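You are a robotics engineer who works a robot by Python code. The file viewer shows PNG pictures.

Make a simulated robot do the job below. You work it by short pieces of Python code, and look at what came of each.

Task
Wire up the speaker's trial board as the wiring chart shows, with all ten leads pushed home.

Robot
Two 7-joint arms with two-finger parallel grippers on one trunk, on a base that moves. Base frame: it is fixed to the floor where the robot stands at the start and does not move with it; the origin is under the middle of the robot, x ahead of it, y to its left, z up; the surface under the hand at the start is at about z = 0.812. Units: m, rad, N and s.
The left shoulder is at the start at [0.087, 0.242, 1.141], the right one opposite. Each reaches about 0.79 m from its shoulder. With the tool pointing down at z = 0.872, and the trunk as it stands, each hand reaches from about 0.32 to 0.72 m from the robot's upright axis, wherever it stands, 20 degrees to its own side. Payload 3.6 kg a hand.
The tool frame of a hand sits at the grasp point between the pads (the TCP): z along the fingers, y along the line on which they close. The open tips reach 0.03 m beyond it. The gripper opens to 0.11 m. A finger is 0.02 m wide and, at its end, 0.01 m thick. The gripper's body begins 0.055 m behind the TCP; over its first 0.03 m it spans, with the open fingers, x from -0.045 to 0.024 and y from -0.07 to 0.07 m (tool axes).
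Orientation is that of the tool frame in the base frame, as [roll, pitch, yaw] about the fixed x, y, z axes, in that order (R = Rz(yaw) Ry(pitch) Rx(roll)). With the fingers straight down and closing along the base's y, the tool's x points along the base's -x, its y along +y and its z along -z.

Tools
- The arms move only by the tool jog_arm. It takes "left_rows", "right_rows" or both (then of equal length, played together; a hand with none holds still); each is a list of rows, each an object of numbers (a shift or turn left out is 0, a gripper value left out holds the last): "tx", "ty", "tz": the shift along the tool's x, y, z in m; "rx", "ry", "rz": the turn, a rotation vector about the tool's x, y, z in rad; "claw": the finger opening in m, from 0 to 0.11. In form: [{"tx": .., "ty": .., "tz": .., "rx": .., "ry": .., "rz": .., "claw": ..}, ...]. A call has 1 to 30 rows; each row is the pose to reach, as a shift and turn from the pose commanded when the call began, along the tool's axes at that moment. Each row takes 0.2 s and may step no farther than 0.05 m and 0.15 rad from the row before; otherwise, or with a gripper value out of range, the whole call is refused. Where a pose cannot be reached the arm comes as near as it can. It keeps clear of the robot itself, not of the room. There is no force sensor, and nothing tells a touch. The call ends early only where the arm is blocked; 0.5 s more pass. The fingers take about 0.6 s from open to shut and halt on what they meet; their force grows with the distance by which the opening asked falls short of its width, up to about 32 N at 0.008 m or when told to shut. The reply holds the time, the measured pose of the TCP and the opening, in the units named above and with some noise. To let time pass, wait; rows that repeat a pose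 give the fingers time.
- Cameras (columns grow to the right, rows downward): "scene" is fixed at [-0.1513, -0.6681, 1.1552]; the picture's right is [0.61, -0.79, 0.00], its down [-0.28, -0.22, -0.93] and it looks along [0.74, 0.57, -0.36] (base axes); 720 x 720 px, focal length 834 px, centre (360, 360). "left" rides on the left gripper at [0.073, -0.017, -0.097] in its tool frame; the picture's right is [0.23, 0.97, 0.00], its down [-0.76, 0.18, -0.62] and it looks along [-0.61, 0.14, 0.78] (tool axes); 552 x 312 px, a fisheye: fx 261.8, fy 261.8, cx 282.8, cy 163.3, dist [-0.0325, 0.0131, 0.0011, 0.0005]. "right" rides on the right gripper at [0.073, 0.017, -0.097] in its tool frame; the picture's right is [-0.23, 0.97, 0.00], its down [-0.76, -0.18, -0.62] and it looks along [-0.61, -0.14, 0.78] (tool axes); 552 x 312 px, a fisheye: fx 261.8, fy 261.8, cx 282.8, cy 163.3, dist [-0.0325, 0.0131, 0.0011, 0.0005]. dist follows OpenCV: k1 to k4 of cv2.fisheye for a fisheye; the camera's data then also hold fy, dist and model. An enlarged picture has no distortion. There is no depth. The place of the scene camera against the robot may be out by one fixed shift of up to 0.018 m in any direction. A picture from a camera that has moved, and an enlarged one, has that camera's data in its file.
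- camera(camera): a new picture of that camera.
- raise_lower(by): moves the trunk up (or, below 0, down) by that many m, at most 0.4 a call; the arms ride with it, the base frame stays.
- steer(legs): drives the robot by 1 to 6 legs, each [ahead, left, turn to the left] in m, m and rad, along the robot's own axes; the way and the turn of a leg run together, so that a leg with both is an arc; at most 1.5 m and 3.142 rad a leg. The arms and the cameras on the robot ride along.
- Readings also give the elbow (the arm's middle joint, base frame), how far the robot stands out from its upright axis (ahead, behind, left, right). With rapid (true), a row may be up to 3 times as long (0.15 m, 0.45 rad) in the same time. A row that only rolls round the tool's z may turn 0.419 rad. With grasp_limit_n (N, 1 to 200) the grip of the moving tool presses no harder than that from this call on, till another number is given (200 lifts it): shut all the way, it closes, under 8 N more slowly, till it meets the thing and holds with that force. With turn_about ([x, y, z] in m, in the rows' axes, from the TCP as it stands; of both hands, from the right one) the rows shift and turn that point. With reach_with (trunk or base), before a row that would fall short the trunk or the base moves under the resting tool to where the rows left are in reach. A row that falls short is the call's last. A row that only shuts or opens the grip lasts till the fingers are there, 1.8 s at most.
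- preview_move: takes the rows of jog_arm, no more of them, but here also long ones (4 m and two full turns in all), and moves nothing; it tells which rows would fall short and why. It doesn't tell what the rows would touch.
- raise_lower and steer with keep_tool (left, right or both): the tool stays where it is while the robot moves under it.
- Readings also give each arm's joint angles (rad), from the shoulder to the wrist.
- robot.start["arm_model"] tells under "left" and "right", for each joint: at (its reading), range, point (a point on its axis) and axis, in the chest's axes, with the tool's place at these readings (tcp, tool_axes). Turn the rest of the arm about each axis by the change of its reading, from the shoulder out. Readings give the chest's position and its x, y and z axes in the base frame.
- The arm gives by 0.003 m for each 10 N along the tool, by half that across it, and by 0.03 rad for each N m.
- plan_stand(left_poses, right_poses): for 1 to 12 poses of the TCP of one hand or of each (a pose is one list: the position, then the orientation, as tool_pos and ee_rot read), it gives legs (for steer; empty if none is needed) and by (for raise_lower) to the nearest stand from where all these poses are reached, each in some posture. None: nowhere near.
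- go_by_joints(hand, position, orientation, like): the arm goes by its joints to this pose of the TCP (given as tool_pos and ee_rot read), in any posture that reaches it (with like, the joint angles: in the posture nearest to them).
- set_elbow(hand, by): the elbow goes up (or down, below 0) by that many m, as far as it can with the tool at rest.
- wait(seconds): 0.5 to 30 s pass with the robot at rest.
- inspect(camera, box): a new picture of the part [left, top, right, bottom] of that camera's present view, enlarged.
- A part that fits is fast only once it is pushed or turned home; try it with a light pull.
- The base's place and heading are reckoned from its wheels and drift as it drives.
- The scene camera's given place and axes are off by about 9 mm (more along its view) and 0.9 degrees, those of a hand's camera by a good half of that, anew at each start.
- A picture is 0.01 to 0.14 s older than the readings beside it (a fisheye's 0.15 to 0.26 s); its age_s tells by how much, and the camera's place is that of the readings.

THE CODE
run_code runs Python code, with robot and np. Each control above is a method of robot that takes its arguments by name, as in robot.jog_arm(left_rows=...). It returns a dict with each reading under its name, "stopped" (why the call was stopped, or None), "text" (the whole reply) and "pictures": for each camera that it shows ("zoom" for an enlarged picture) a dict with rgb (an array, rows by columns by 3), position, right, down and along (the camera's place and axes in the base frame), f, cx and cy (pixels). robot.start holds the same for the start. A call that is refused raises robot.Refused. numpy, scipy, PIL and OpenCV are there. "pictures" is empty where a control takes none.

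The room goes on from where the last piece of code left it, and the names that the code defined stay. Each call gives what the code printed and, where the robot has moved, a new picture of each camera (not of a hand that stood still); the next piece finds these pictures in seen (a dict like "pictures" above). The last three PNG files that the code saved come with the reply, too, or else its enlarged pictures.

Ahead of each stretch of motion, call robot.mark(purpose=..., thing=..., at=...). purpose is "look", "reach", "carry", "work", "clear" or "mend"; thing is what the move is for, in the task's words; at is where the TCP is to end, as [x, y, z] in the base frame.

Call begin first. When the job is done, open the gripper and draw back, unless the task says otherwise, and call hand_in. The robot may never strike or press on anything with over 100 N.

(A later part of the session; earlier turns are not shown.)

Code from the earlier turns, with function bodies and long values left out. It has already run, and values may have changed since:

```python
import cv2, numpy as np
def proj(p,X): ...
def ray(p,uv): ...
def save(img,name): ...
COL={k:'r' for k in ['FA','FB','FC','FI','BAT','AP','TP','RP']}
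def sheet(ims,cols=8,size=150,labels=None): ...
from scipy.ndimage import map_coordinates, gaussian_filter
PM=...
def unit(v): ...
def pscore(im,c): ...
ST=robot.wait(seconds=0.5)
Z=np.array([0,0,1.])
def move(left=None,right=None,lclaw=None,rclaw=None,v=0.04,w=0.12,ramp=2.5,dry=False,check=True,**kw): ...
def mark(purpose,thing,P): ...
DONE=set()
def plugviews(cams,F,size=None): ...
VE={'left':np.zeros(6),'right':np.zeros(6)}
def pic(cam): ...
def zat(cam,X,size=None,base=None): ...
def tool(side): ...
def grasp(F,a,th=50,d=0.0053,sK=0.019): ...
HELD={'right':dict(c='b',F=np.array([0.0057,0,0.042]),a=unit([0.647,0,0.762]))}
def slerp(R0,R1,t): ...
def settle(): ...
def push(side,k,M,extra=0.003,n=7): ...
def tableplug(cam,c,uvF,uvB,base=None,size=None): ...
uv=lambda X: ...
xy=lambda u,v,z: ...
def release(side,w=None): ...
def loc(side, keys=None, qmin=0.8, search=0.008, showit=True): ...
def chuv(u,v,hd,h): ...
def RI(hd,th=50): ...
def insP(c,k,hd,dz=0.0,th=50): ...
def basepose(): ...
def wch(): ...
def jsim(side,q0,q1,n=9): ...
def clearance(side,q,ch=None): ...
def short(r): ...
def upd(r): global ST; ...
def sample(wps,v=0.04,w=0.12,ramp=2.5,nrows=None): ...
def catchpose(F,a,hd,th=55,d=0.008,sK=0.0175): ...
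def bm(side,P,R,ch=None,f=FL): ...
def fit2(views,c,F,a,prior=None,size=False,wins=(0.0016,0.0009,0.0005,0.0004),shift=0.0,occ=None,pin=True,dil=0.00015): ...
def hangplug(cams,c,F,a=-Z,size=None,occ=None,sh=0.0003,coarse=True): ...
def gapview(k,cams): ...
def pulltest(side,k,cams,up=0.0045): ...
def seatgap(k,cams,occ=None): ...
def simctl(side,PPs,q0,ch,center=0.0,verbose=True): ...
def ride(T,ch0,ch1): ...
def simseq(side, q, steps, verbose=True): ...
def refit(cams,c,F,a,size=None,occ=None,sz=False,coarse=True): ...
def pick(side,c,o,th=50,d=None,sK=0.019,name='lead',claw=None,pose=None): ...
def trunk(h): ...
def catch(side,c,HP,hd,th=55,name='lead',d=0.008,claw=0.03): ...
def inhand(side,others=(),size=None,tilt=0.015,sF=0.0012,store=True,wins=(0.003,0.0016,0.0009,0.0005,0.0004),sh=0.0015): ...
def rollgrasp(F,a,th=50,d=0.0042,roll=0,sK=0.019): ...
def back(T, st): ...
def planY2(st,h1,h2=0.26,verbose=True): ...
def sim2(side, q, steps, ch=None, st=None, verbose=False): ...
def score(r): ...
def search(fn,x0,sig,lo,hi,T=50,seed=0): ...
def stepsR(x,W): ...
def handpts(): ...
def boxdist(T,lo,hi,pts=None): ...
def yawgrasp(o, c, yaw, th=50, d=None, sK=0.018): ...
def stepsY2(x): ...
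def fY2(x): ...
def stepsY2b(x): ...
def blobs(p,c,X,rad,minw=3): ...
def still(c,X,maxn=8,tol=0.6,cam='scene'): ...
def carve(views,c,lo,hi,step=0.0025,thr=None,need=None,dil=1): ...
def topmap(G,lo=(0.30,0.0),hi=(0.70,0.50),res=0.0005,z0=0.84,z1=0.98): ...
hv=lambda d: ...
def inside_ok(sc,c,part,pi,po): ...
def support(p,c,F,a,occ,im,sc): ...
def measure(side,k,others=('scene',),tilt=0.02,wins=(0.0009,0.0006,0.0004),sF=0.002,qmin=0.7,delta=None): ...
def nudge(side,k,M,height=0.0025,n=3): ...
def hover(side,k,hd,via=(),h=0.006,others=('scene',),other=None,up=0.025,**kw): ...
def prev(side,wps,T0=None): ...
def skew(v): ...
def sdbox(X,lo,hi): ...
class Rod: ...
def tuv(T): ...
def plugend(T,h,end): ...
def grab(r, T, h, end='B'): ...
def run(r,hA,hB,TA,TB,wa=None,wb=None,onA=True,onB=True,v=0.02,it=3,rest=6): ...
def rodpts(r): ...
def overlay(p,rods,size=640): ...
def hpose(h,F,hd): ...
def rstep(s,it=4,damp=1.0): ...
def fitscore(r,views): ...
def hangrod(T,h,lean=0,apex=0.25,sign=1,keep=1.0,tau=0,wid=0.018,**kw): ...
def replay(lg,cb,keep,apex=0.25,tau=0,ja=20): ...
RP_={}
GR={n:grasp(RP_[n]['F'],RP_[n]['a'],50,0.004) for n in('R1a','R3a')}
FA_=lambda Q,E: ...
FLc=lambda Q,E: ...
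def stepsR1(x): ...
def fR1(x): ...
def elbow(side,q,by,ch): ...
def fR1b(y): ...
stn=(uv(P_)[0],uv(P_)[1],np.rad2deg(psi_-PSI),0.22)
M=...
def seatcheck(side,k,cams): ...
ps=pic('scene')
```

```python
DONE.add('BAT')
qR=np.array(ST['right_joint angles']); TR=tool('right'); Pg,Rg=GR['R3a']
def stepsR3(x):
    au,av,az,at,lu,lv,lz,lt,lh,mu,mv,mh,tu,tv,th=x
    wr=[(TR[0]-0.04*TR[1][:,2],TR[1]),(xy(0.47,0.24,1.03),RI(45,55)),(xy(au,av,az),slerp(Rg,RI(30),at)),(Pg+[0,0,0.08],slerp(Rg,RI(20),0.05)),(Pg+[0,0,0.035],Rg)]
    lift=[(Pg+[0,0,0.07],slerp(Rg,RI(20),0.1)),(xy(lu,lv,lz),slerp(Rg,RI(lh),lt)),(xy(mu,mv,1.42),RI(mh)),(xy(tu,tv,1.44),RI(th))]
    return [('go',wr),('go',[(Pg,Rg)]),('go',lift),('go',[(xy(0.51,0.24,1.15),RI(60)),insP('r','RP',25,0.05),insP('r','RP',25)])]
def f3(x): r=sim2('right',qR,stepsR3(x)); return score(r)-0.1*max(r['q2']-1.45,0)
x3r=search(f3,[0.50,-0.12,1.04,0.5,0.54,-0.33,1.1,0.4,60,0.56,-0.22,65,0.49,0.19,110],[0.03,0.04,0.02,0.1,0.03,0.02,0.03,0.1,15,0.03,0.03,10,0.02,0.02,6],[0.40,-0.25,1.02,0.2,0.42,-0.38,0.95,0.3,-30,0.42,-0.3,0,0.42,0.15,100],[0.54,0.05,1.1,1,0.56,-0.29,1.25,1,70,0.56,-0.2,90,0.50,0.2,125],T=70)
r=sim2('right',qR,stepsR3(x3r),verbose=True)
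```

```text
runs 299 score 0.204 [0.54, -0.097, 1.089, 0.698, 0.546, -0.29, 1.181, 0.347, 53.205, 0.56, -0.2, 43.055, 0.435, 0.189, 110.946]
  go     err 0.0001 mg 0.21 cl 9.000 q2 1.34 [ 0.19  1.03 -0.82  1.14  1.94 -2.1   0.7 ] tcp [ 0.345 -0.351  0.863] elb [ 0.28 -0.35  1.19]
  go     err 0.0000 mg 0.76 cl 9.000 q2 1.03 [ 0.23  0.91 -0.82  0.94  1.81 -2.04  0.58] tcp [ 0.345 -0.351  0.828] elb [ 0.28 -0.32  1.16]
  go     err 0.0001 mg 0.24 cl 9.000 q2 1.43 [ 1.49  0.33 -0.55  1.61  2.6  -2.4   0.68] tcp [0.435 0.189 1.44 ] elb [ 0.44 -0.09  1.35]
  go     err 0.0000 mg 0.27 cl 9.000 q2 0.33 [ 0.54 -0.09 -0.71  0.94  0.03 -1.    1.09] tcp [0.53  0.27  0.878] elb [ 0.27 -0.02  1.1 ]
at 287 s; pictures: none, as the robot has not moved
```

```python
mark('clear','red lead, battery OUT end',tool('right')[0]-0.04*TR[1][:,2])
release('right'); VE['right']*=0; VE['left']*=0; TR=tool('right'); wr=stepsR3(x3r)[0][1]
M=hover('left','FI',35,via=[(xy(0.39,0.50,1.0),RI(15,55)),(xy(0.365,0.41,0.95),RI(32,55))],others=('scene',),other=wr,v=0.045,w=0.13,rclaw=0.026)
```

```text
right grip 0.0214
  go     err 0.0000 mg 0.70 cl 0.035 q2 0.85 [ 0.76  0.43 -1.46  1.58  0.62 -1.53  2.02] tcp [0.38  0.369 0.897] elb [0.09 0.49 1.14]
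  go     err 0.0001 mg 0.21 cl 9.000 q2 1.34 [ 0.19  1.03 -0.82  1.14  1.93 -2.1   0.7 ] tcp [ 0.345 -0.351  0.863] elb [ 0.28 -0.35  1.19]
left P [0.448  0.2842 0.8961] z [ 0.5221  0.2273 -0.822 ] grip 0.0105 q [0.747, 0.426, -1.449, 1.574, 0.606, -1.532, 2.016] elb [0.1714, 0.4692, 1.1395]
   err mm [ 0.6476  0.8027 -0.532 ] rot mrad [ 4.5847 -4.6008  1.7396]
right P [ 0.2669 -0.4123  0.8632] z [-0.7548 -0.1382 -0.6412] grip 0.0261 q [0.253, 1.059, -0.942, 1.138, 1.969, -2.03, 0.677] elb [0.217, -0.3847, 1.1982]
   err mm [ 0.7912  2.1591 -0.2636] rot mrad [ 3.8092  2.7674 -3.2018]
loc ['FA', 'FB', 'FI', 'TP', 'RP'] [ 0.3 -0.1  0.5 -0.6 -0.9  0.8] res [0.01 0.02 0.02 0.   0.  ]
left ring q 0.98 off [-0.    0.04  0.  ]
scene ring q 0.95 off [0.07 0.01 0.  ]
along the ray: 0.6 mm [25, 24, 28, 29, 35, 37, 46, 55, 68, 106, 165, 200, 204, 177, 132, 102, 79, 62, 49, 45, 37]
tip - socket mm [1.77 1.36 5.5 ] axis [ 0.0041  0.0074 -1.    ] in tool [ 0.0048 -0.      0.0397] [0.5646 0.0033 0.8254] was [ 0.0048 -0.0001  0.0394] ['28/0.04/-0.08', '53/0.04/-0.13'] [ 0.01 -0.    0.01]
at 295 s; pictures: scene, right, left, meas.png
```

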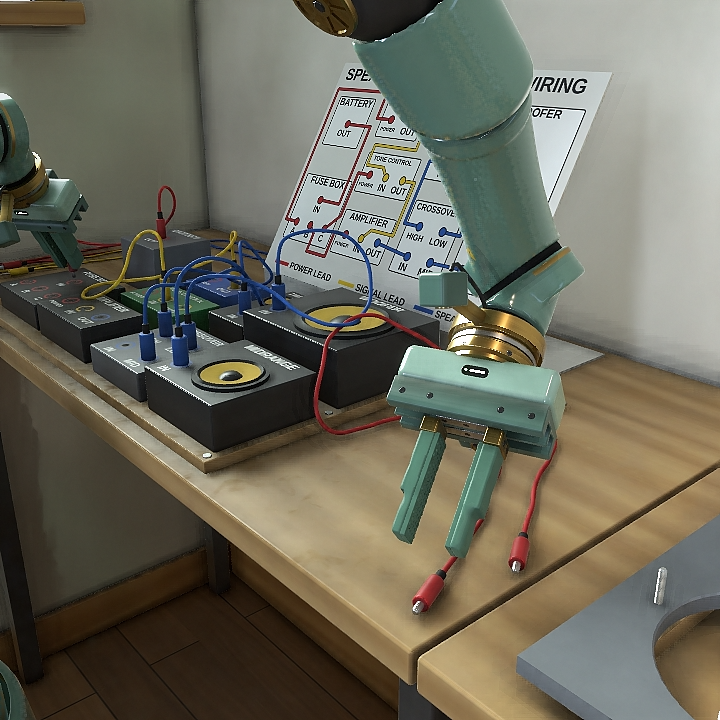

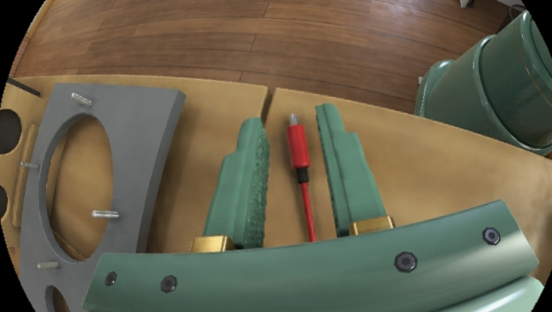

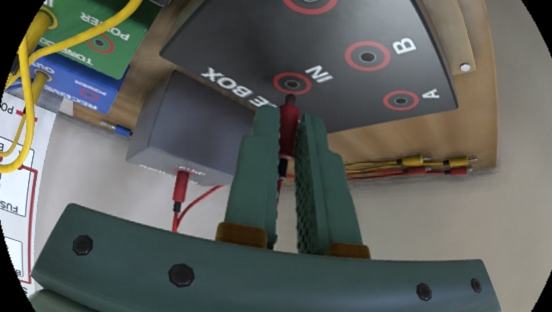

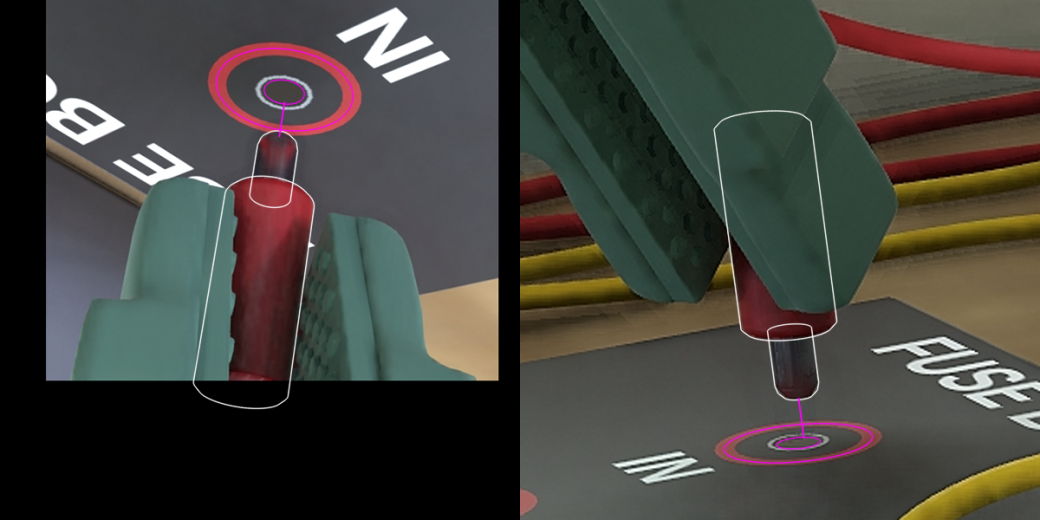

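```python
r=push('left','FI',M,extra=0.0055,n=5)
seatcheck('left','FI',['scene'])
```

```text
asked [ -1.5931  -1.0314 -20.1729] reading moved [ -2.   -2.2 -14.4] grip 0.0105
FI scene F - socket [ 0.08 -0.05 -0.2 ] ['17/0.04/-0.06']
at 297 s; pictures: scene, left, seat.png
```

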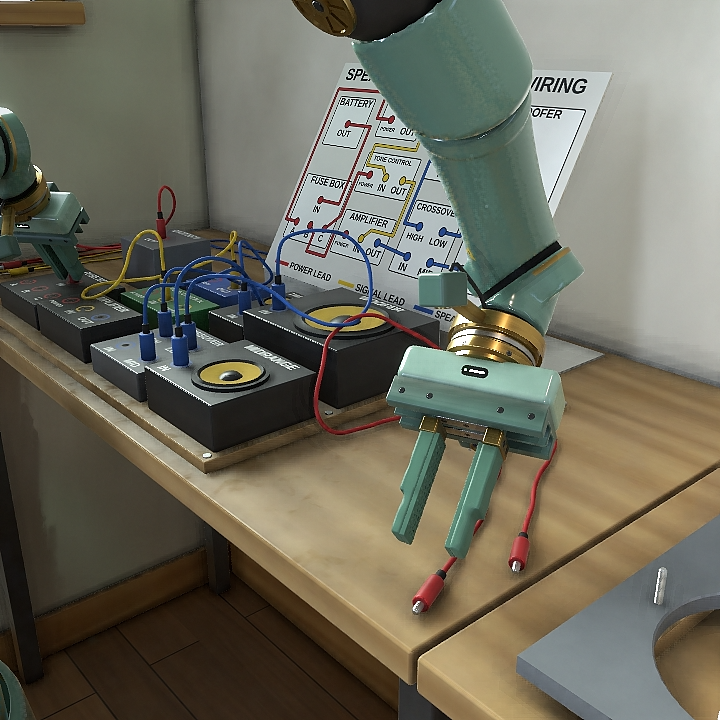

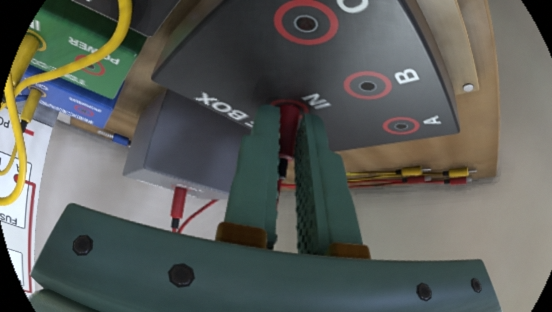

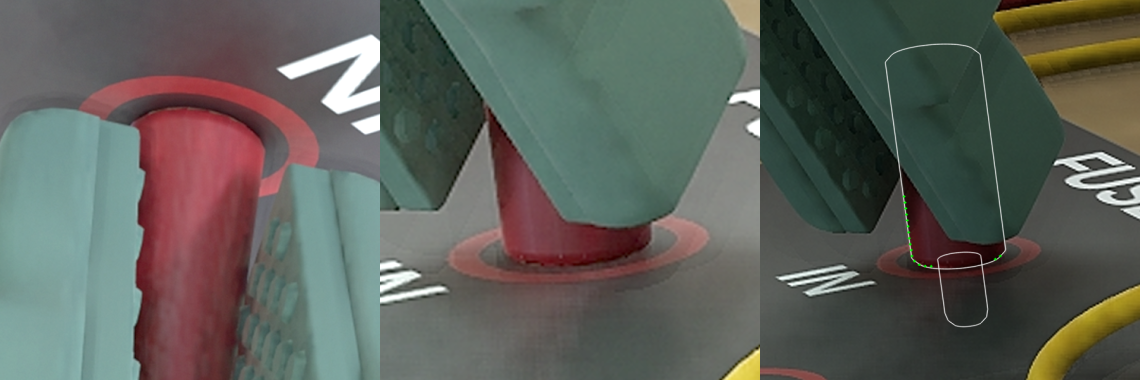

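```python
pulltest('left','FI',['left','scene'],up=0.0066)
ims=seatgap('FI',['scene'],occ=[(tool('left'),0.0115)])
o=refit(['right'],'r',RP_['R3a']['F'],RP_['R3a']['a'],size=120); print('shift',(o['F']-RP_['R3a']['F'])*1000)
TL=tool('left'); WL=(xy(0.40,0.385,1.06),RI(-70,55)); wl=[(TL[0]-0.04*TL[1][:,2],TL[1]),(xy(0.365,0.37,1.0),RI(15,55)),WL]
r=sim2('left',ST['left_joint angles'],[('go',wl)],verbose=True)
for hd in(5,10,20):
    S=stepsR3(x3r); r=sim2('right',ST['right_joint angles'],S[1:3]+[('go',[(xy(0.50,0.26,1.15),RI(50)),insP('r','RP',hd,0.05),insP('r','RP',hd)])],verbose=True)
```

```text
reading moved [0.5 0.4 0.4]
FI scene F - socket [ 0.1  -0.07 -0.05] ['17/0.06/-0.07']
r [ 0.3115 -0.3658  0.8057] [-0.926 -0.378 -0.003] ['107/0.02/0.02'] 
shift [-1.0395 -0.6315 -0.0019]
  go     err 0.0000 mg 0.52 cl 0.040 q2 0.81 [ 1.26  0.71 -1.52  1.53  2.14 -1.16 -0.67] tcp [0.4   0.385 1.06 ] elb [0.09 0.58 1.28]
  go     err 0.0000 mg 0.83 cl 9.000 q2 1.06 [ 0.28  0.93 -0.94  0.93  1.86 -1.97  0.56] tcp [ 0.345 -0.351  0.828] elb [ 0.29 -0.32  1.17]
  go     err 0.0001 mg 0.26 cl 9.000 q2 1.47 [ 1.5   0.36 -0.59  1.62  2.58 -2.33  0.63] tcp [0.435 0.189 1.44 ] elb [ 0.45 -0.1   1.35]
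  go     err 0.0001 mg 0.21 cl 9.000 q2 0.36 [ 0.71 -0.19 -0.96  0.68  0.07 -1.19  1.71] tcp [0.528 0.277 0.878] elb [0.29 0.03 1.14]
  go     err 0.0000 mg 0.83 cl 9.000 q2 1.06 [ 0.28  0.93 -0.94  0.93  1.86 -1.97  0.56] tcp [ 0.345 -0.351  0.828] elb [ 0.29 -0.32  1.17]
  go     err 0.0001 mg 0.26 cl 9.000 q2 1.47 [ 1.5   0.36 -0.59  1.62  2.58 -2.33  0.63] tcp [0.435 0.189 1.44 ] elb [ 0.45 -0.1   1.35]
  go     err 0.0001 mg 0.27 cl 9.000 q2 0.36 [ 0.68 -0.14 -0.96  0.77  0.08 -1.16  1.61] tcp [0.528 0.275 0.878] elb [0.29 0.01 1.13]
  go     err 0.0000 mg 0.83 cl 9.000 q2 1.06 [ 0.28  0.93 -0.94  0.93  1.86 -1.97  0.56] tcp [ 0.345 -0.351  0.828] elb [ 0.29 -0.32  1.17]
  go     err 0.0001 mg 0.26 cl 9.000 q2 1.47 [ 1.5   0.36 -0.59  1.62  2.58 -2.33  0.63] tcp [0.435 0.189 1.44 ] elb [ 0.45 -0.1   1.35]
  go     err 0.0000 mg 0.28 cl 9.000 q2 0.36 [ 0.63 -0.05 -0.95  0.9   0.13 -1.07  1.38] tcp [0.529 0.272 0.878] elb [ 0.29 -0.02  1.11]
at 299 s; pictures: scene, seat.png, fit.png
```

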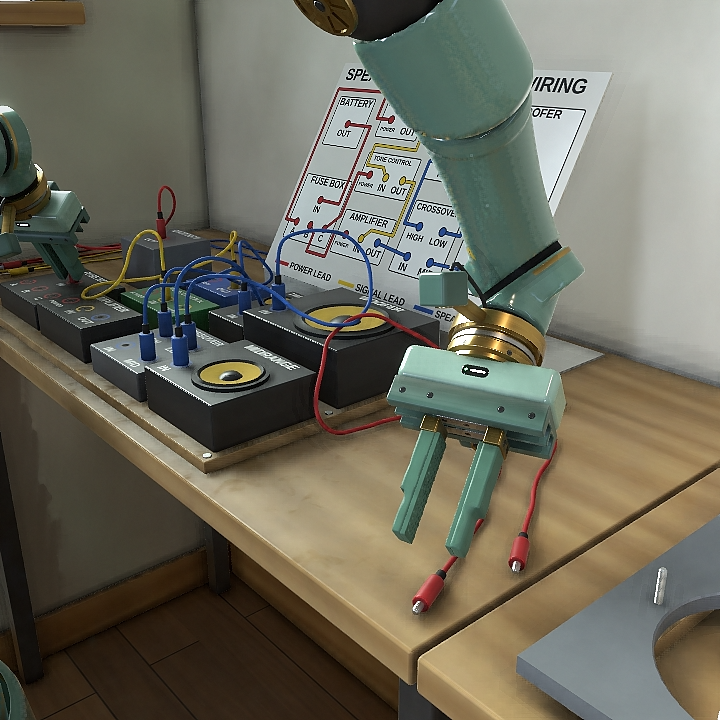

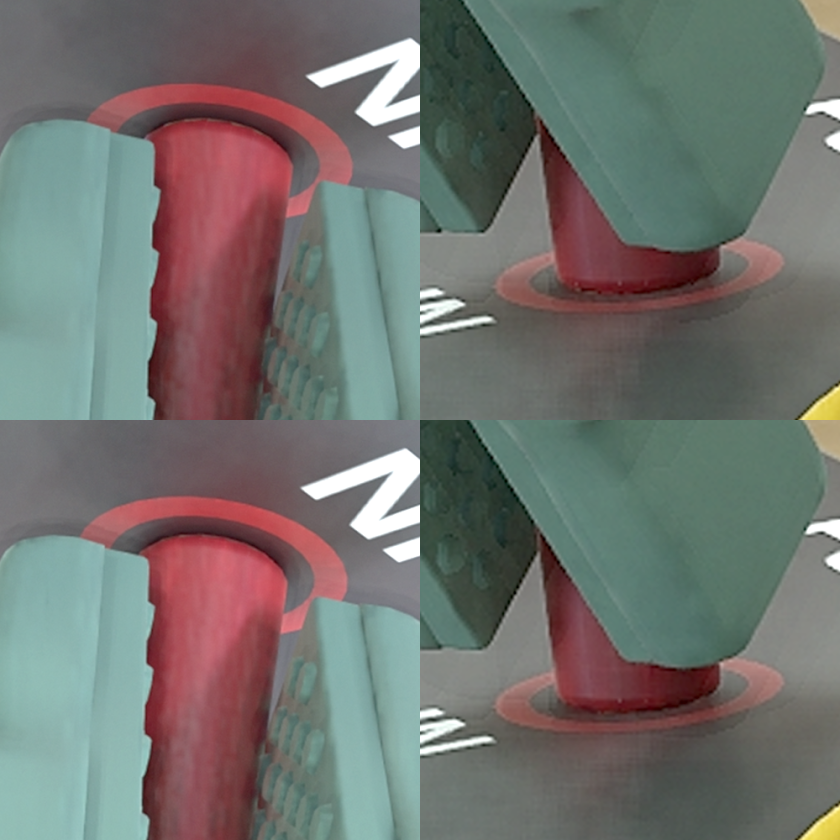

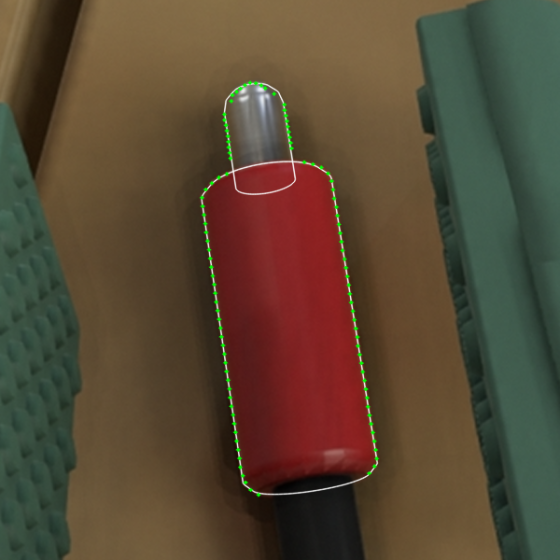

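```python
DONE.add('FI')
mark('clear','red lead, fuse box IN end',WL[0])
release('left'); VE['left']*=0; TL=tool('left'); wl[0]=(TL[0]-0.04*TL[1][:,2],TL[1])
r=move(left=wl,lclaw=([0,0.4,1],[0.021,0.021,0.03]),v=0.04,w=0.14)
settle()
o=refit(['right'],'r',o['F'],o['a'],size=120)
oh=pick('right','r',o,name='second red power lead')
ims=seatgap('FI',['scene'])+seatgap('BAT',['scene']); zl=zat('left',xy(0.47,0.36,0.87),250); save(np.hstack([cv2.resize(x,(600,600)) for x in ims+[zl['rgb']]]),'z1.png')
```

```text
left grip 0.0217
left P [0.47   0.2957 1.0598] z [ 0.0852 -0.5708 -0.8167] grip 0.0308 q [1.25, 0.714, -1.501, 1.531, 2.138, -1.171, -0.667] elb [0.1983, 0.5568, 1.276]
   err mm [-0.1682  0.3883 -0.1612] rot mrad [-4.2396 -0.955   4.1176]
r [ 0.3115 -0.3659  0.8057] [-0.926 -0.378 -0.003] ['108/0.03/0.02'] 
right grip 0.0107
in tool [ 0.0043 -0.0002  0.0408] [0.6418 0.0007 0.7668] was [0.0053 0.     0.0417] [0.6428 0.     0.766 ] ['36/0.03/0.05'] []
FI scene F - socket [ 0.13 -0.08  0.11] ['79/0.04/-0.09']
BAT scene F - socket [-0.    0.   -0.05] ['61/0.03/-0.13']
at 306 s; pictures: scene, right, left, fit.png, z1.png
```

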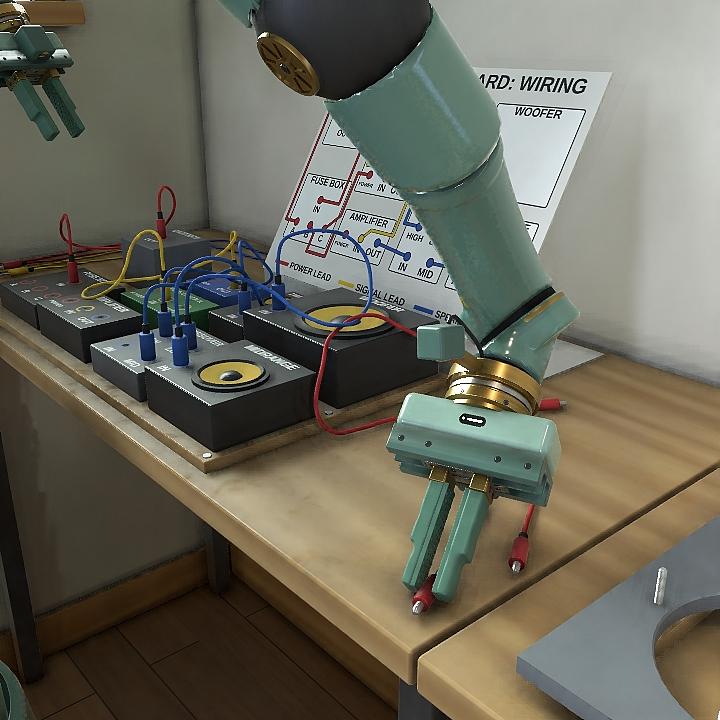

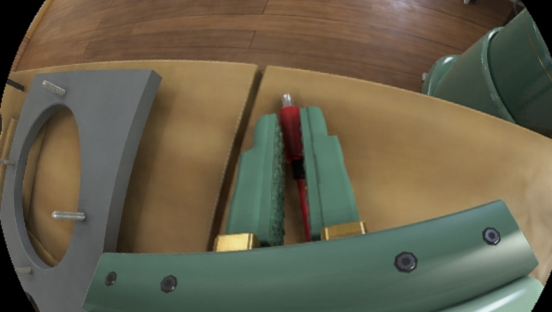

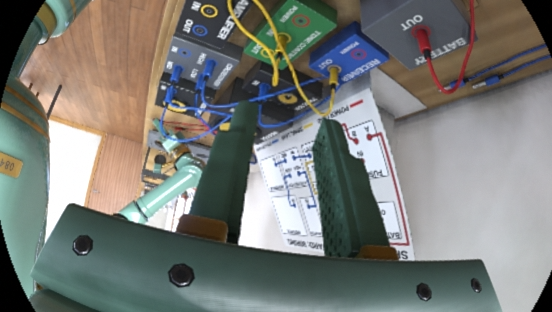

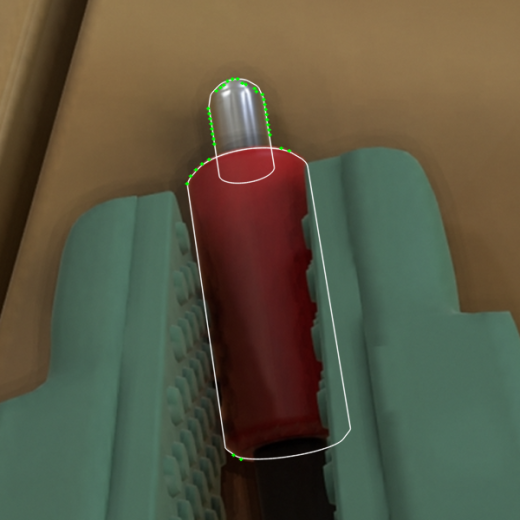

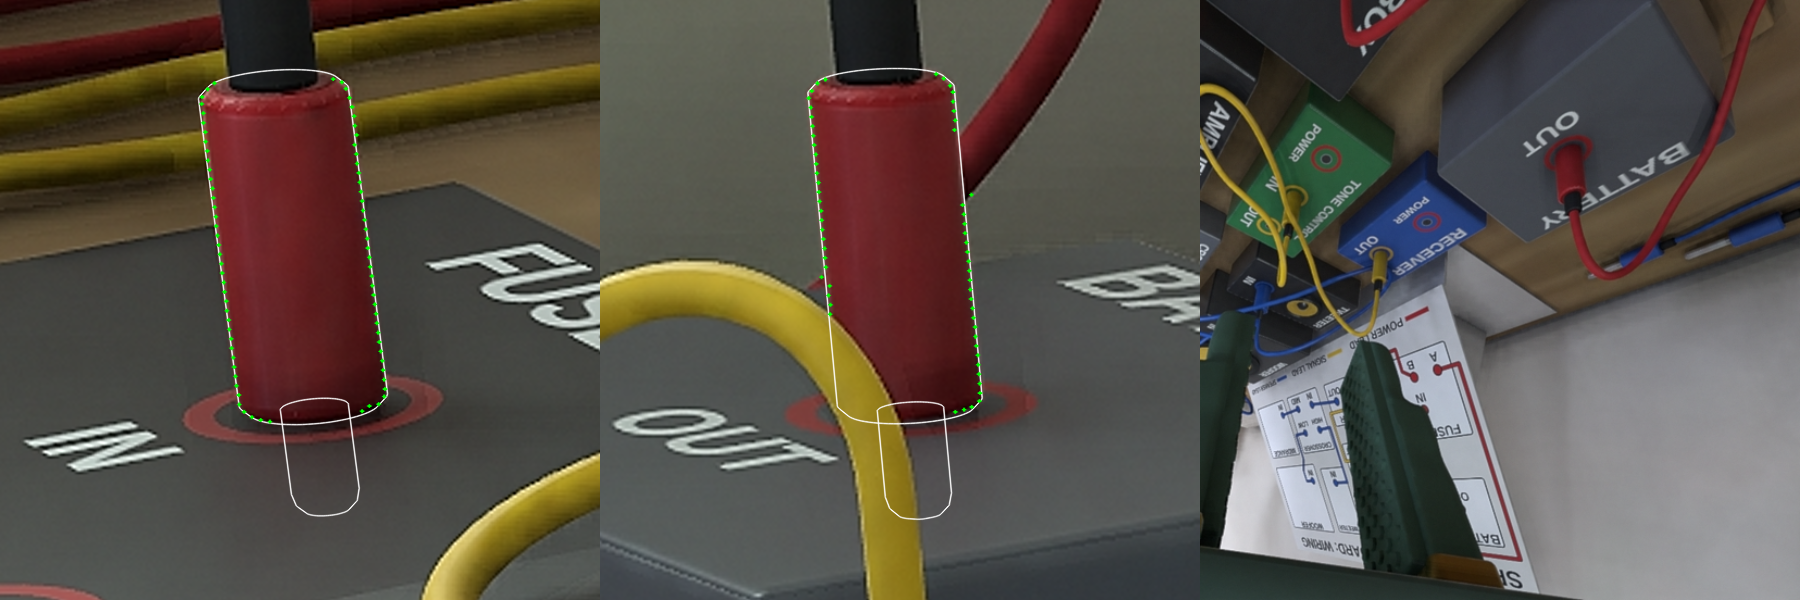

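```python
Pg,Rg=tool('right'); S=stepsR3(x3r); lift=S[2][1]; lift[2]=(xy(0.56,-0.22,1.42),lift[2][1]); up1,top=lift[:3],[(xy(0.52,-0.08,1.445),RI(62)),lift[3]]
r=sim2('right',ST['right_joint angles'],[('go',up1),('go',top)],verbose=True)
if r['err']<0.002 and r['q2']<1.65:
    mark('carry','second red power lead',top[-1][0])
    if move(right=up1,v=0.033,w=0.12,ramp=(2.5,3)) and move(right=top,v=0.03,w=0.1,ramp=(3,7)):
        Xg=xy(0.44,0.26,1.02); cur=still('r',Xg)
```

```text
go     err 0.0001 mg 0.28 cl 9.000 q2 1.61 [ 0.93  1.61 -0.22  1.74  2.42 -1.85  0.47] tcp [ 0.56 -0.22  1.42] elb [ 0.27 -0.41  1.39]
  go     err 0.0002 mg 0.26 cl 9.000 q2 1.61 [ 1.51  0.37 -0.6   1.61  2.58 -2.32  0.62] tcp [0.435 0.189 1.44 ] elb [ 0.45 -0.1   1.36]
right P [ 0.5006 -0.3302  1.4192] z [ 0.5502  0.3308 -0.7667] grip 0.0107 q [0.965, 1.67, -0.314, 1.765, 2.419, -1.768, 0.417] elb [0.1722, -0.4533, 1.3979]
   err mm [-2.6921 -0.5772 -0.8216] rot mrad [-3.9938 -1.1515  0.1154]
right P [0.4652 0.0966 1.4408] z [-0.099   0.6356 -0.7656] grip 0.0107 q [1.524, 0.382, -0.63, 1.62, 2.569, -2.278, 0.597] elb [0.4195, -0.1809, 1.3583]
   err mm [1.2106 0.2842 0.8486] rot mrad [ 0.9516 -2.0573 -2.9595]
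t 327.1 [[192.7, 138.5], [159.6, 149.1], [140.1, 152.6], [131.0, 154.7], [127.6, 155.2], [127.5, 155.2], [127.5, 155.2]]
at 327 s; pictures: scene, right
```

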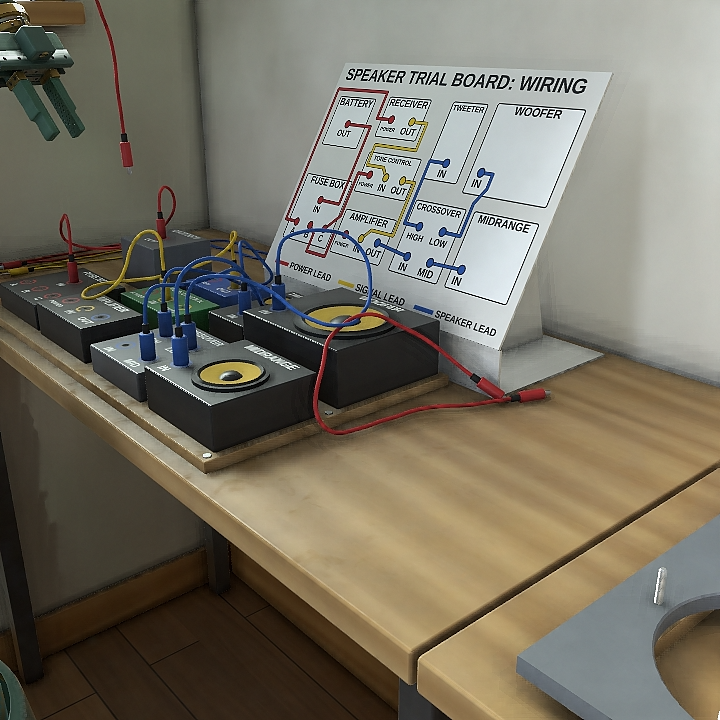

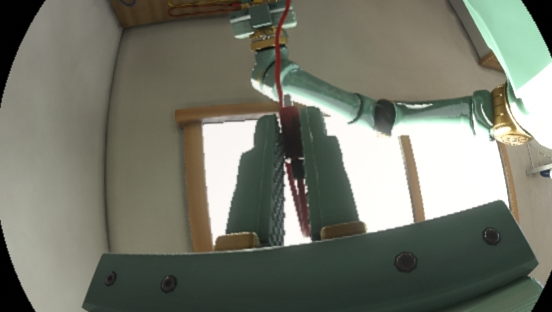

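```python
def findhang(side,c,Xg,claw=0.03):
    loc(side,showit=False); ps=pic('scene'); ph=pic(side); b=[x for x in blobs(ps,c,Xg,0.08) if 120<x[2]<700]; d=ray(ps,b[0][1]); t0=(Xg-ps['position'])@d
    z=zat(side,Xg,170,ph); sc=gaussian_filter((pscore(z['rgb'],c)>dict(b=0.45,y=0.2,r=0.45)[c]).astype(float),4); X=ps['position']+(t0+np.arange(-0.08,0.08,0.001))[:,None]*d; px=proj(z,X)
    s=map_coordinates(sc,[px[:,1],px[:,0]],order=1); j=np.where(s>0.93*s.max())[0]; j=j[np.abs(j-j[np.abs(j-80).argmin()])<12]; F0=X[int(j.mean())]-[0,0,0.014]; print('guess',uv(F0),s.max())
    HP=hangplug(['scene',side],c,F0,size=92,occ=[(tool(side),claw)])
    o_='right' if side=='left' else 'left'; T=tool(o_); d_=uv(HP['F']-(T[0]+T[1]@HELD[o_]['F'])); print('arch direction',np.rad2deg(np.arctan2(d_[1],d_[0])),d_); return HP
HP=findhang('left','r',Xg)
```

```text
loc ['AI', 'AO', 'TP', 'RP', 'XI'] [-0.1  0.1  0.5 -3.5  0.6 -0.3] res [0.02 0.   0.04 0.03 0.02]
guess [0.4339 0.2617 1.0058] 0.045340784594751875
[0.4376 0.2704 1.0053] [ 0.015 -0.074 -0.997] ['122/0.05/-0.02', '5/0.14/-0.00'] [ 0.  0. -0.  0.  0.  0.]
arch direction 80.71720886017968 [ 0.0097  0.0593 -0.4016]
at 327 s; pictures: fit.png
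```

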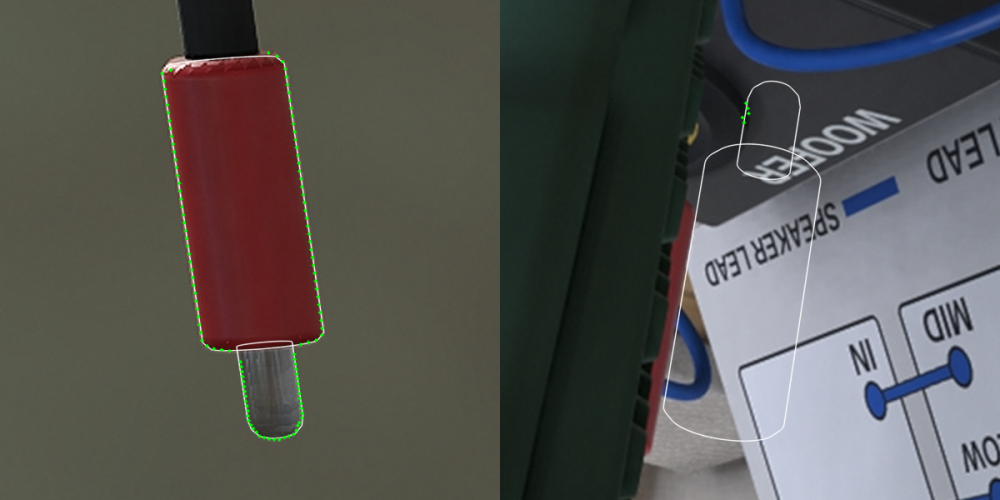

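```python
ps=pic('scene'); d=unit(HP['F']-ps['position']); vw=plugviews(['scene','left'],HP['F']-0.015*d+[0,0,0.005],92); best_=[]
for t in(-0.024,-0.020,-0.016,-0.012):
    o=fit2(vw,'r',HP['F']+t*d,HP['a'],prior=lambda F,a:(a+Z)/0.3,shift=[0.0003,0],occ=[(tool('left'),0.0325)]); print(t,np.round(uv(o['F']),4),np.round(uv(o['a']),3),o['info']); best_.append(o)
save(sheet([o['vis'][1] for o in best_],4,450),'fit.png')
```

```text
-0.024 [0.4347 0.2641 1.0063] [ 0.033 -0.036 -0.999] ['121/0.04/-0.06', '27/0.11/0.05']
-0.02 [0.4347 0.2644 1.0061] [ 0.021 -0.06  -0.998] ['120/0.04/-0.05', '26/0.09/0.01']
-0.016 [0.4307 0.2555 1.0076] [ 0.025 -0.054 -0.998] ['119/0.05/-0.11', '33/0.04/0.00']
-0.012 [0.4319 0.2584 1.0071] [ 0.022 -0.06  -0.998] ['120/0.04/-0.09', '7/0.16/-0.00']
at 327 s; pictures: fit.png
```

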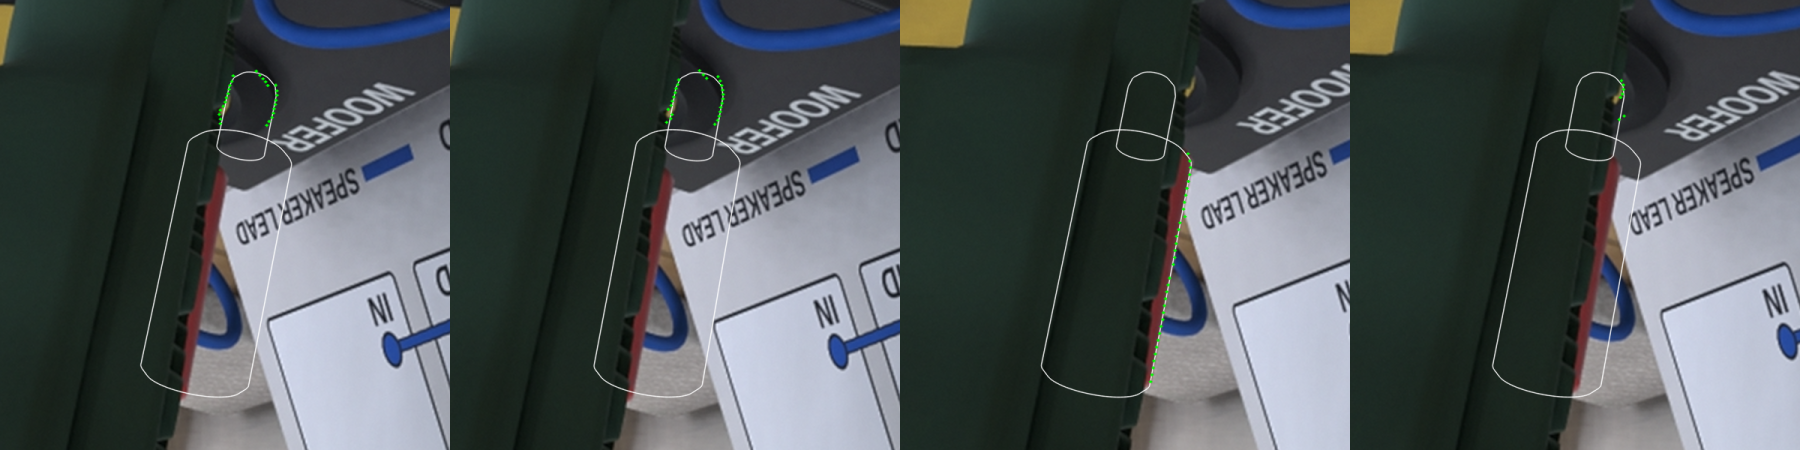

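```python
HP=best_[2]
ok=catch('left','r',HP,-78,name='second red power lead',d=0.007,claw=0.03)
settle(); oh=inhand('left',['scene'],tilt=0.04,sF=0.003,sh=0.0005)
zl=zat('left',xy(0.45,0.28,0.87),200); save(zl['rgb'],'z1.png') if zl else None
```

```text
left grip 0.0106
in tool [0.0058 0.0001 0.0388] [0.5669 0.0047 0.8237] was [0.0058 0.     0.04  ] [0.5736 0.     0.8192] ['39/0.03/0.01', '66/0.04/-0.12'] [-0.  0. -0.]
at 331 s; pictures: scene, left, fit.png
```

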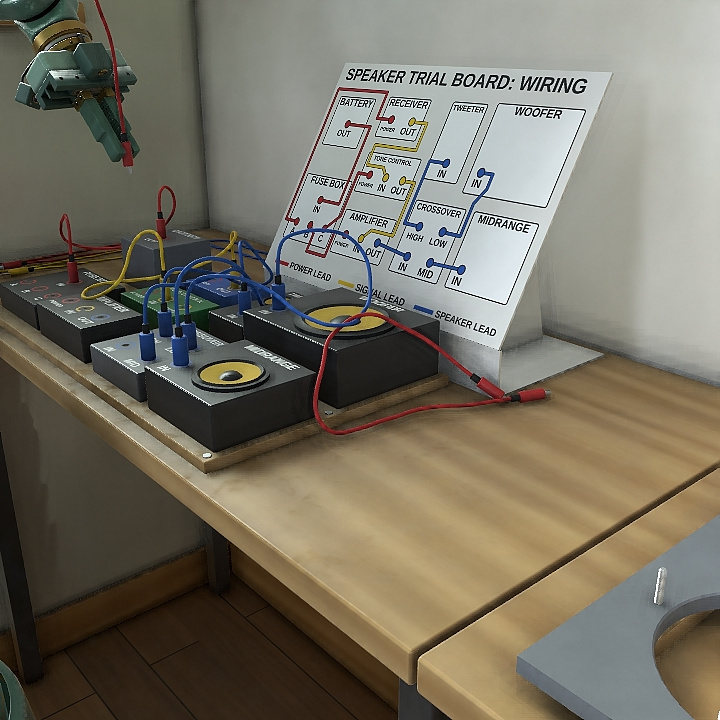

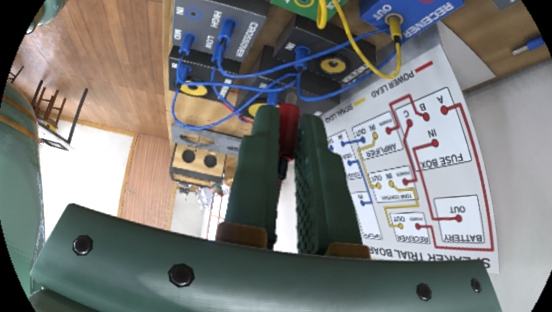

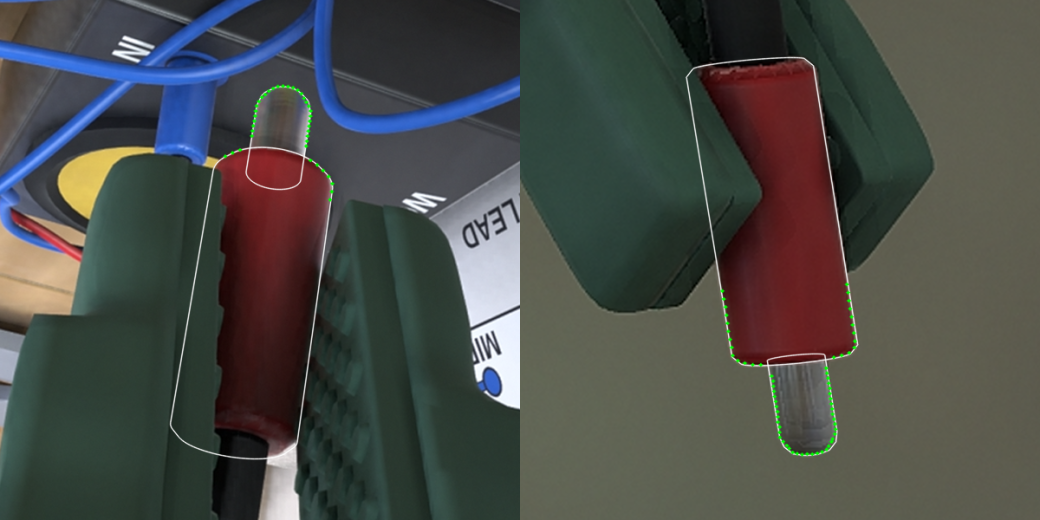

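```python
HELD['right']['name']='red lead, receiver POWER end'; HELD['left']['name']='red lead, fuse A end'
VE['left']*=0; VE['right']*=0
M=hover('right','RP',8,via=[(xy(0.50,0.25,1.15),RI(50))],others=('scene','left'),other=[(xy(0.50,0.52,1.05),RI(-25,55))],v=0.04,up=0.05)
```

```text
go     err 0.0000 mg 0.28 cl 9.000 q2 0.39 [ 0.69 -0.12 -1.01  0.83  0.15 -1.26  1.68] tcp [0.526 0.276 0.892] elb [0.29 0.01 1.13]
  go     err 0.0001 mg 0.79 cl 0.059 q2 0.63 [ 1.29  0.62 -1.53  1.09  1.93 -0.89 -0.26] tcp [0.5  0.52 1.05] elb [0.12 0.56 1.28]
left P [0.596  0.406  1.0506] z [ 0.4534 -0.3425 -0.8229] grip 0.0105 q [1.307, 0.613, -1.548, 1.093, 1.939, -0.897, -0.26] elb [0.2226, 0.5363, 1.2819]
   err mm [ 0.3749 -1.0458  0.5667] rot mrad [ 3.3989  5.628  -4.1661]
right P [0.5706 0.1656 0.8917] z [ 0.6399 -0.0388 -0.7675] grip 0.0107 q [0.679, -0.122, -0.983, 0.845, 0.134, -1.264, 1.658] elb [0.2859, -0.0418, 1.1278]
   err mm [-1.1238  2.8235  0.0619] rot mrad [-1.5346  1.0599  7.183 ]
loc ['RP'] [ 0.4  0.   0.7 -0.  -0.4  0. ] res [0.01]
loc ['RP'] [-0.1 -0.5  0.6 -3.1  0.2 -0.3] res [0.01]
right ring q 0.98 off [0.09 0.02 0.  ]
scene ring q 0.49 off [-0.04 -0.3   0.  ]
left ring q 0.91 off [0.08 0.06 0.  ]
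along the ray: -3.0 mm [80, 132, 179, 175, 137, 99, 76, 64, 54, 35, 40, 41, 40, 47, 55, 42, 41, 38, 34, 37, 31]
tip - socket mm [-3.45  2.99  7.33] axis [ 0.009  -0.0029 -1.    ] in tool [ 0.0044 -0.0002  0.0414] [ 0.6344 -0.0009  0.773 ] was [ 0.0043 -0.0002  0.0408] ['20/0.07/-0.13', '30/0.11/0.05', '25/0.08/-0.07'] [0.04 0.02 0.16 0.01 0.   0.  ]
at 336 s; pictures: scene, right, left, meas.png
```

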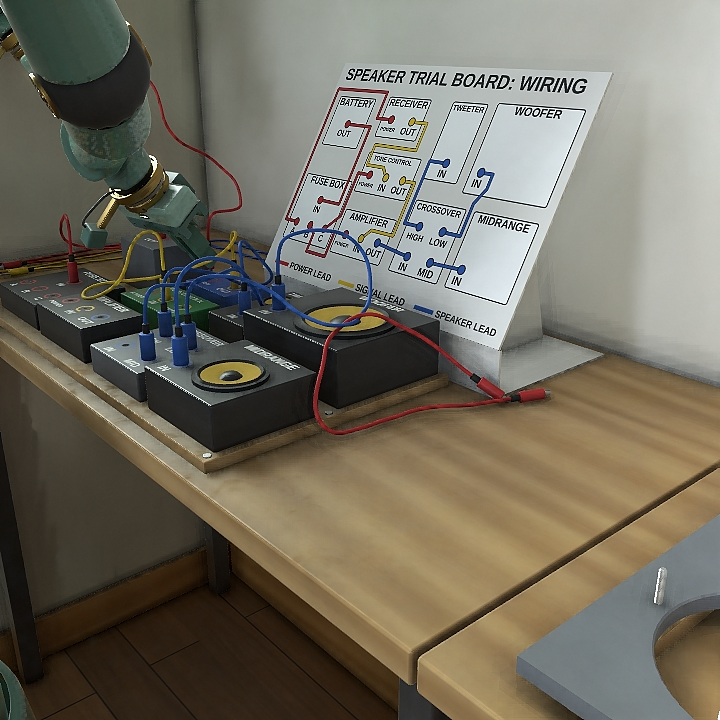

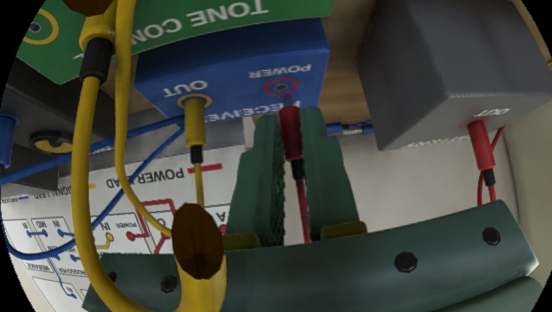

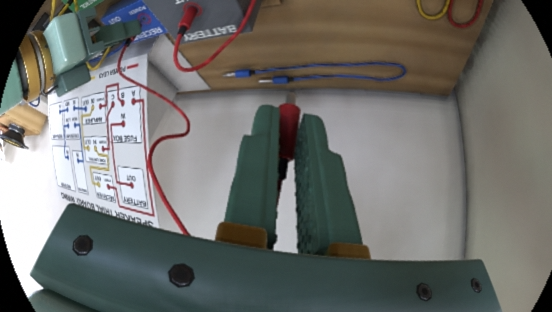

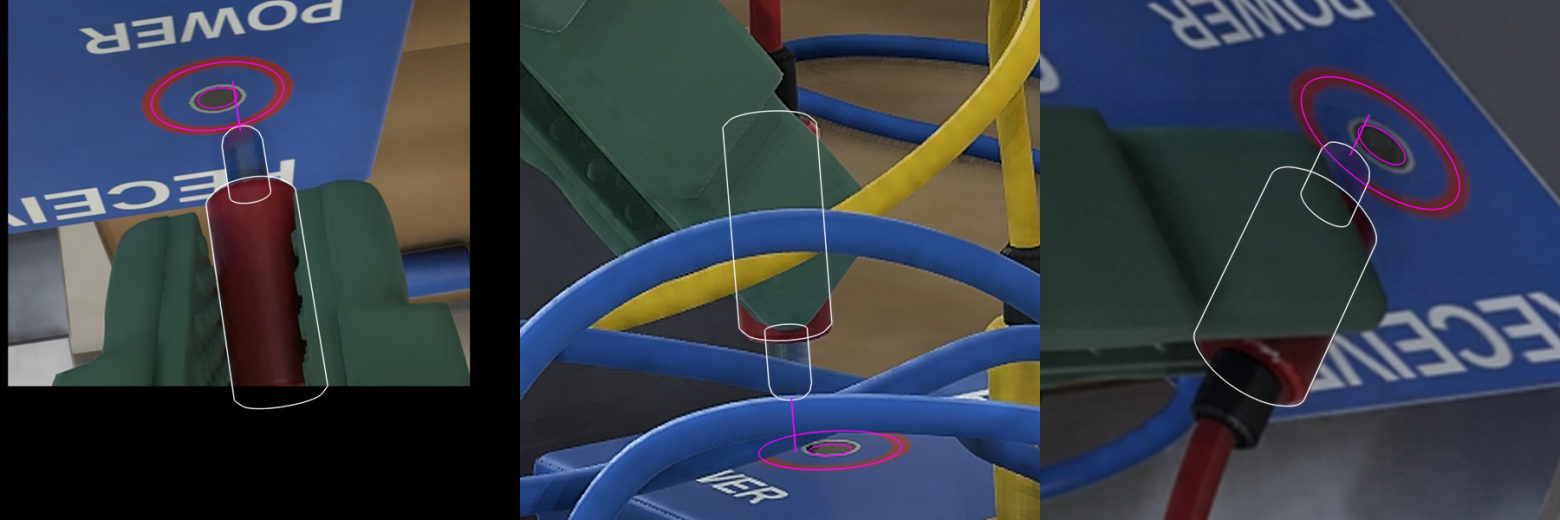

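```python
nudge('right','RP',M,height=0.0025)
loc('right',qmin=0.75,showit=False); M=measure('right','RP',others=('scene','left'),tilt=0.03)
```

```text
loc ['RP'] [-0.2  0.  -0.4  0.   0.2  0. ] res [0.]
right ring q 0.94 off [-0.1   0.01  0.  ]
scene ring q 0.48 off [-0.07 -0.3   0.  ]
left ring q 0.89 off [-0.06 -0.29  0.  ]
along the ray: -2.2 mm [27, 42, 83, 153, 209, 166, 89, 32, 16, 24, 23, 27, 29, 36, 39, 43, 43, 40, 35, 35, 33]
tip - socket mm [ 0.79 -0.42  1.93] axis [ 0.0052  0.0031 -1.    ] in tool [ 0.0043 -0.0002  0.0414] [ 0.633  -0.0026  0.7741] was [ 0.0044 -0.0002  0.0414] ['22/0.05/0.00', '9/0.06/-0.03', '28/0.05/-0.08'] [ 0.07 -0.04  0.07 -0.02  0.01 -0.02]
at 337 s; pictures: scene, right, meas.png
```

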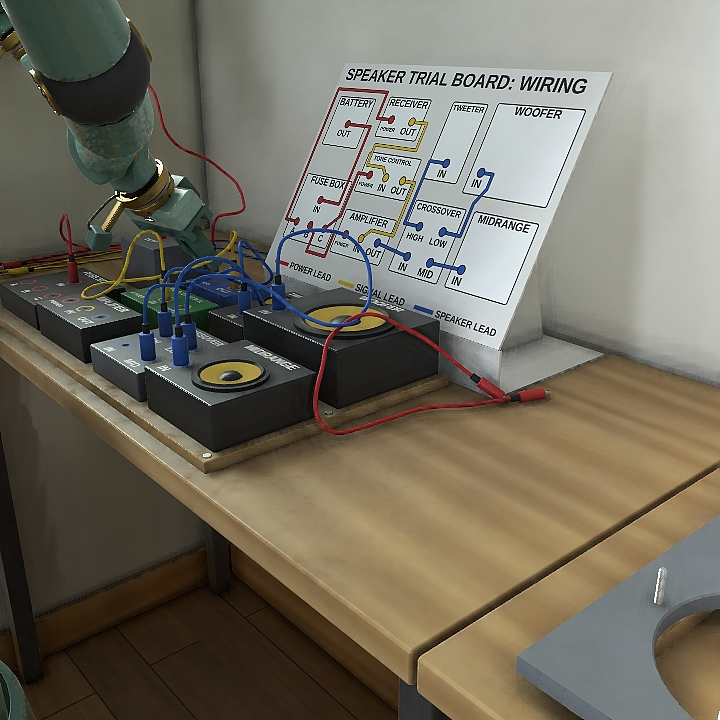

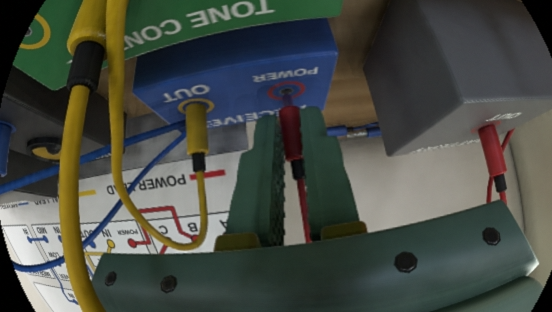

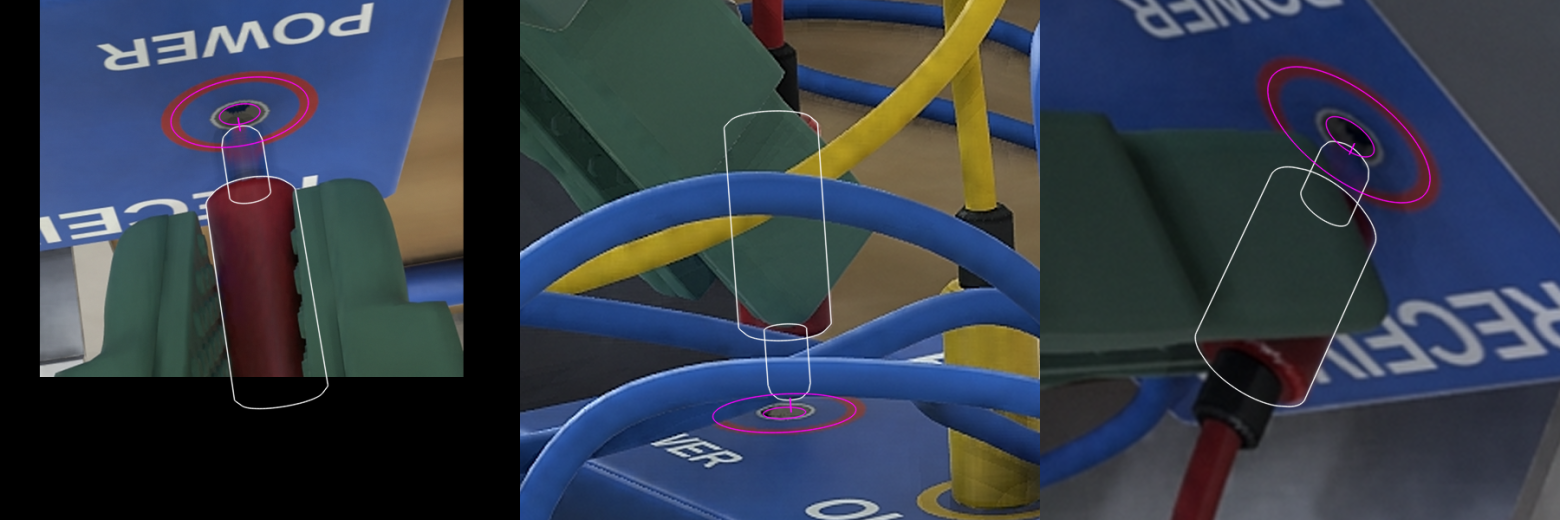

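```python
r=push('right','RP',M,extra=0.0055,n=4)
seatcheck('right','RP',['scene','left'])
```

```text
asked [ -0.5602   0.5574 -16.6171] reading moved [ -1.8  -0.3 -11.7] grip 0.0107
RP scene F - socket [ 0.02 -0.02 -0.06] ['5/0.05/0.01']
RP left F - socket [-0.06 -0.02  0.21] ['8/0.85/-0.03']
at 339 s; pictures: scene, right, seat.png
```

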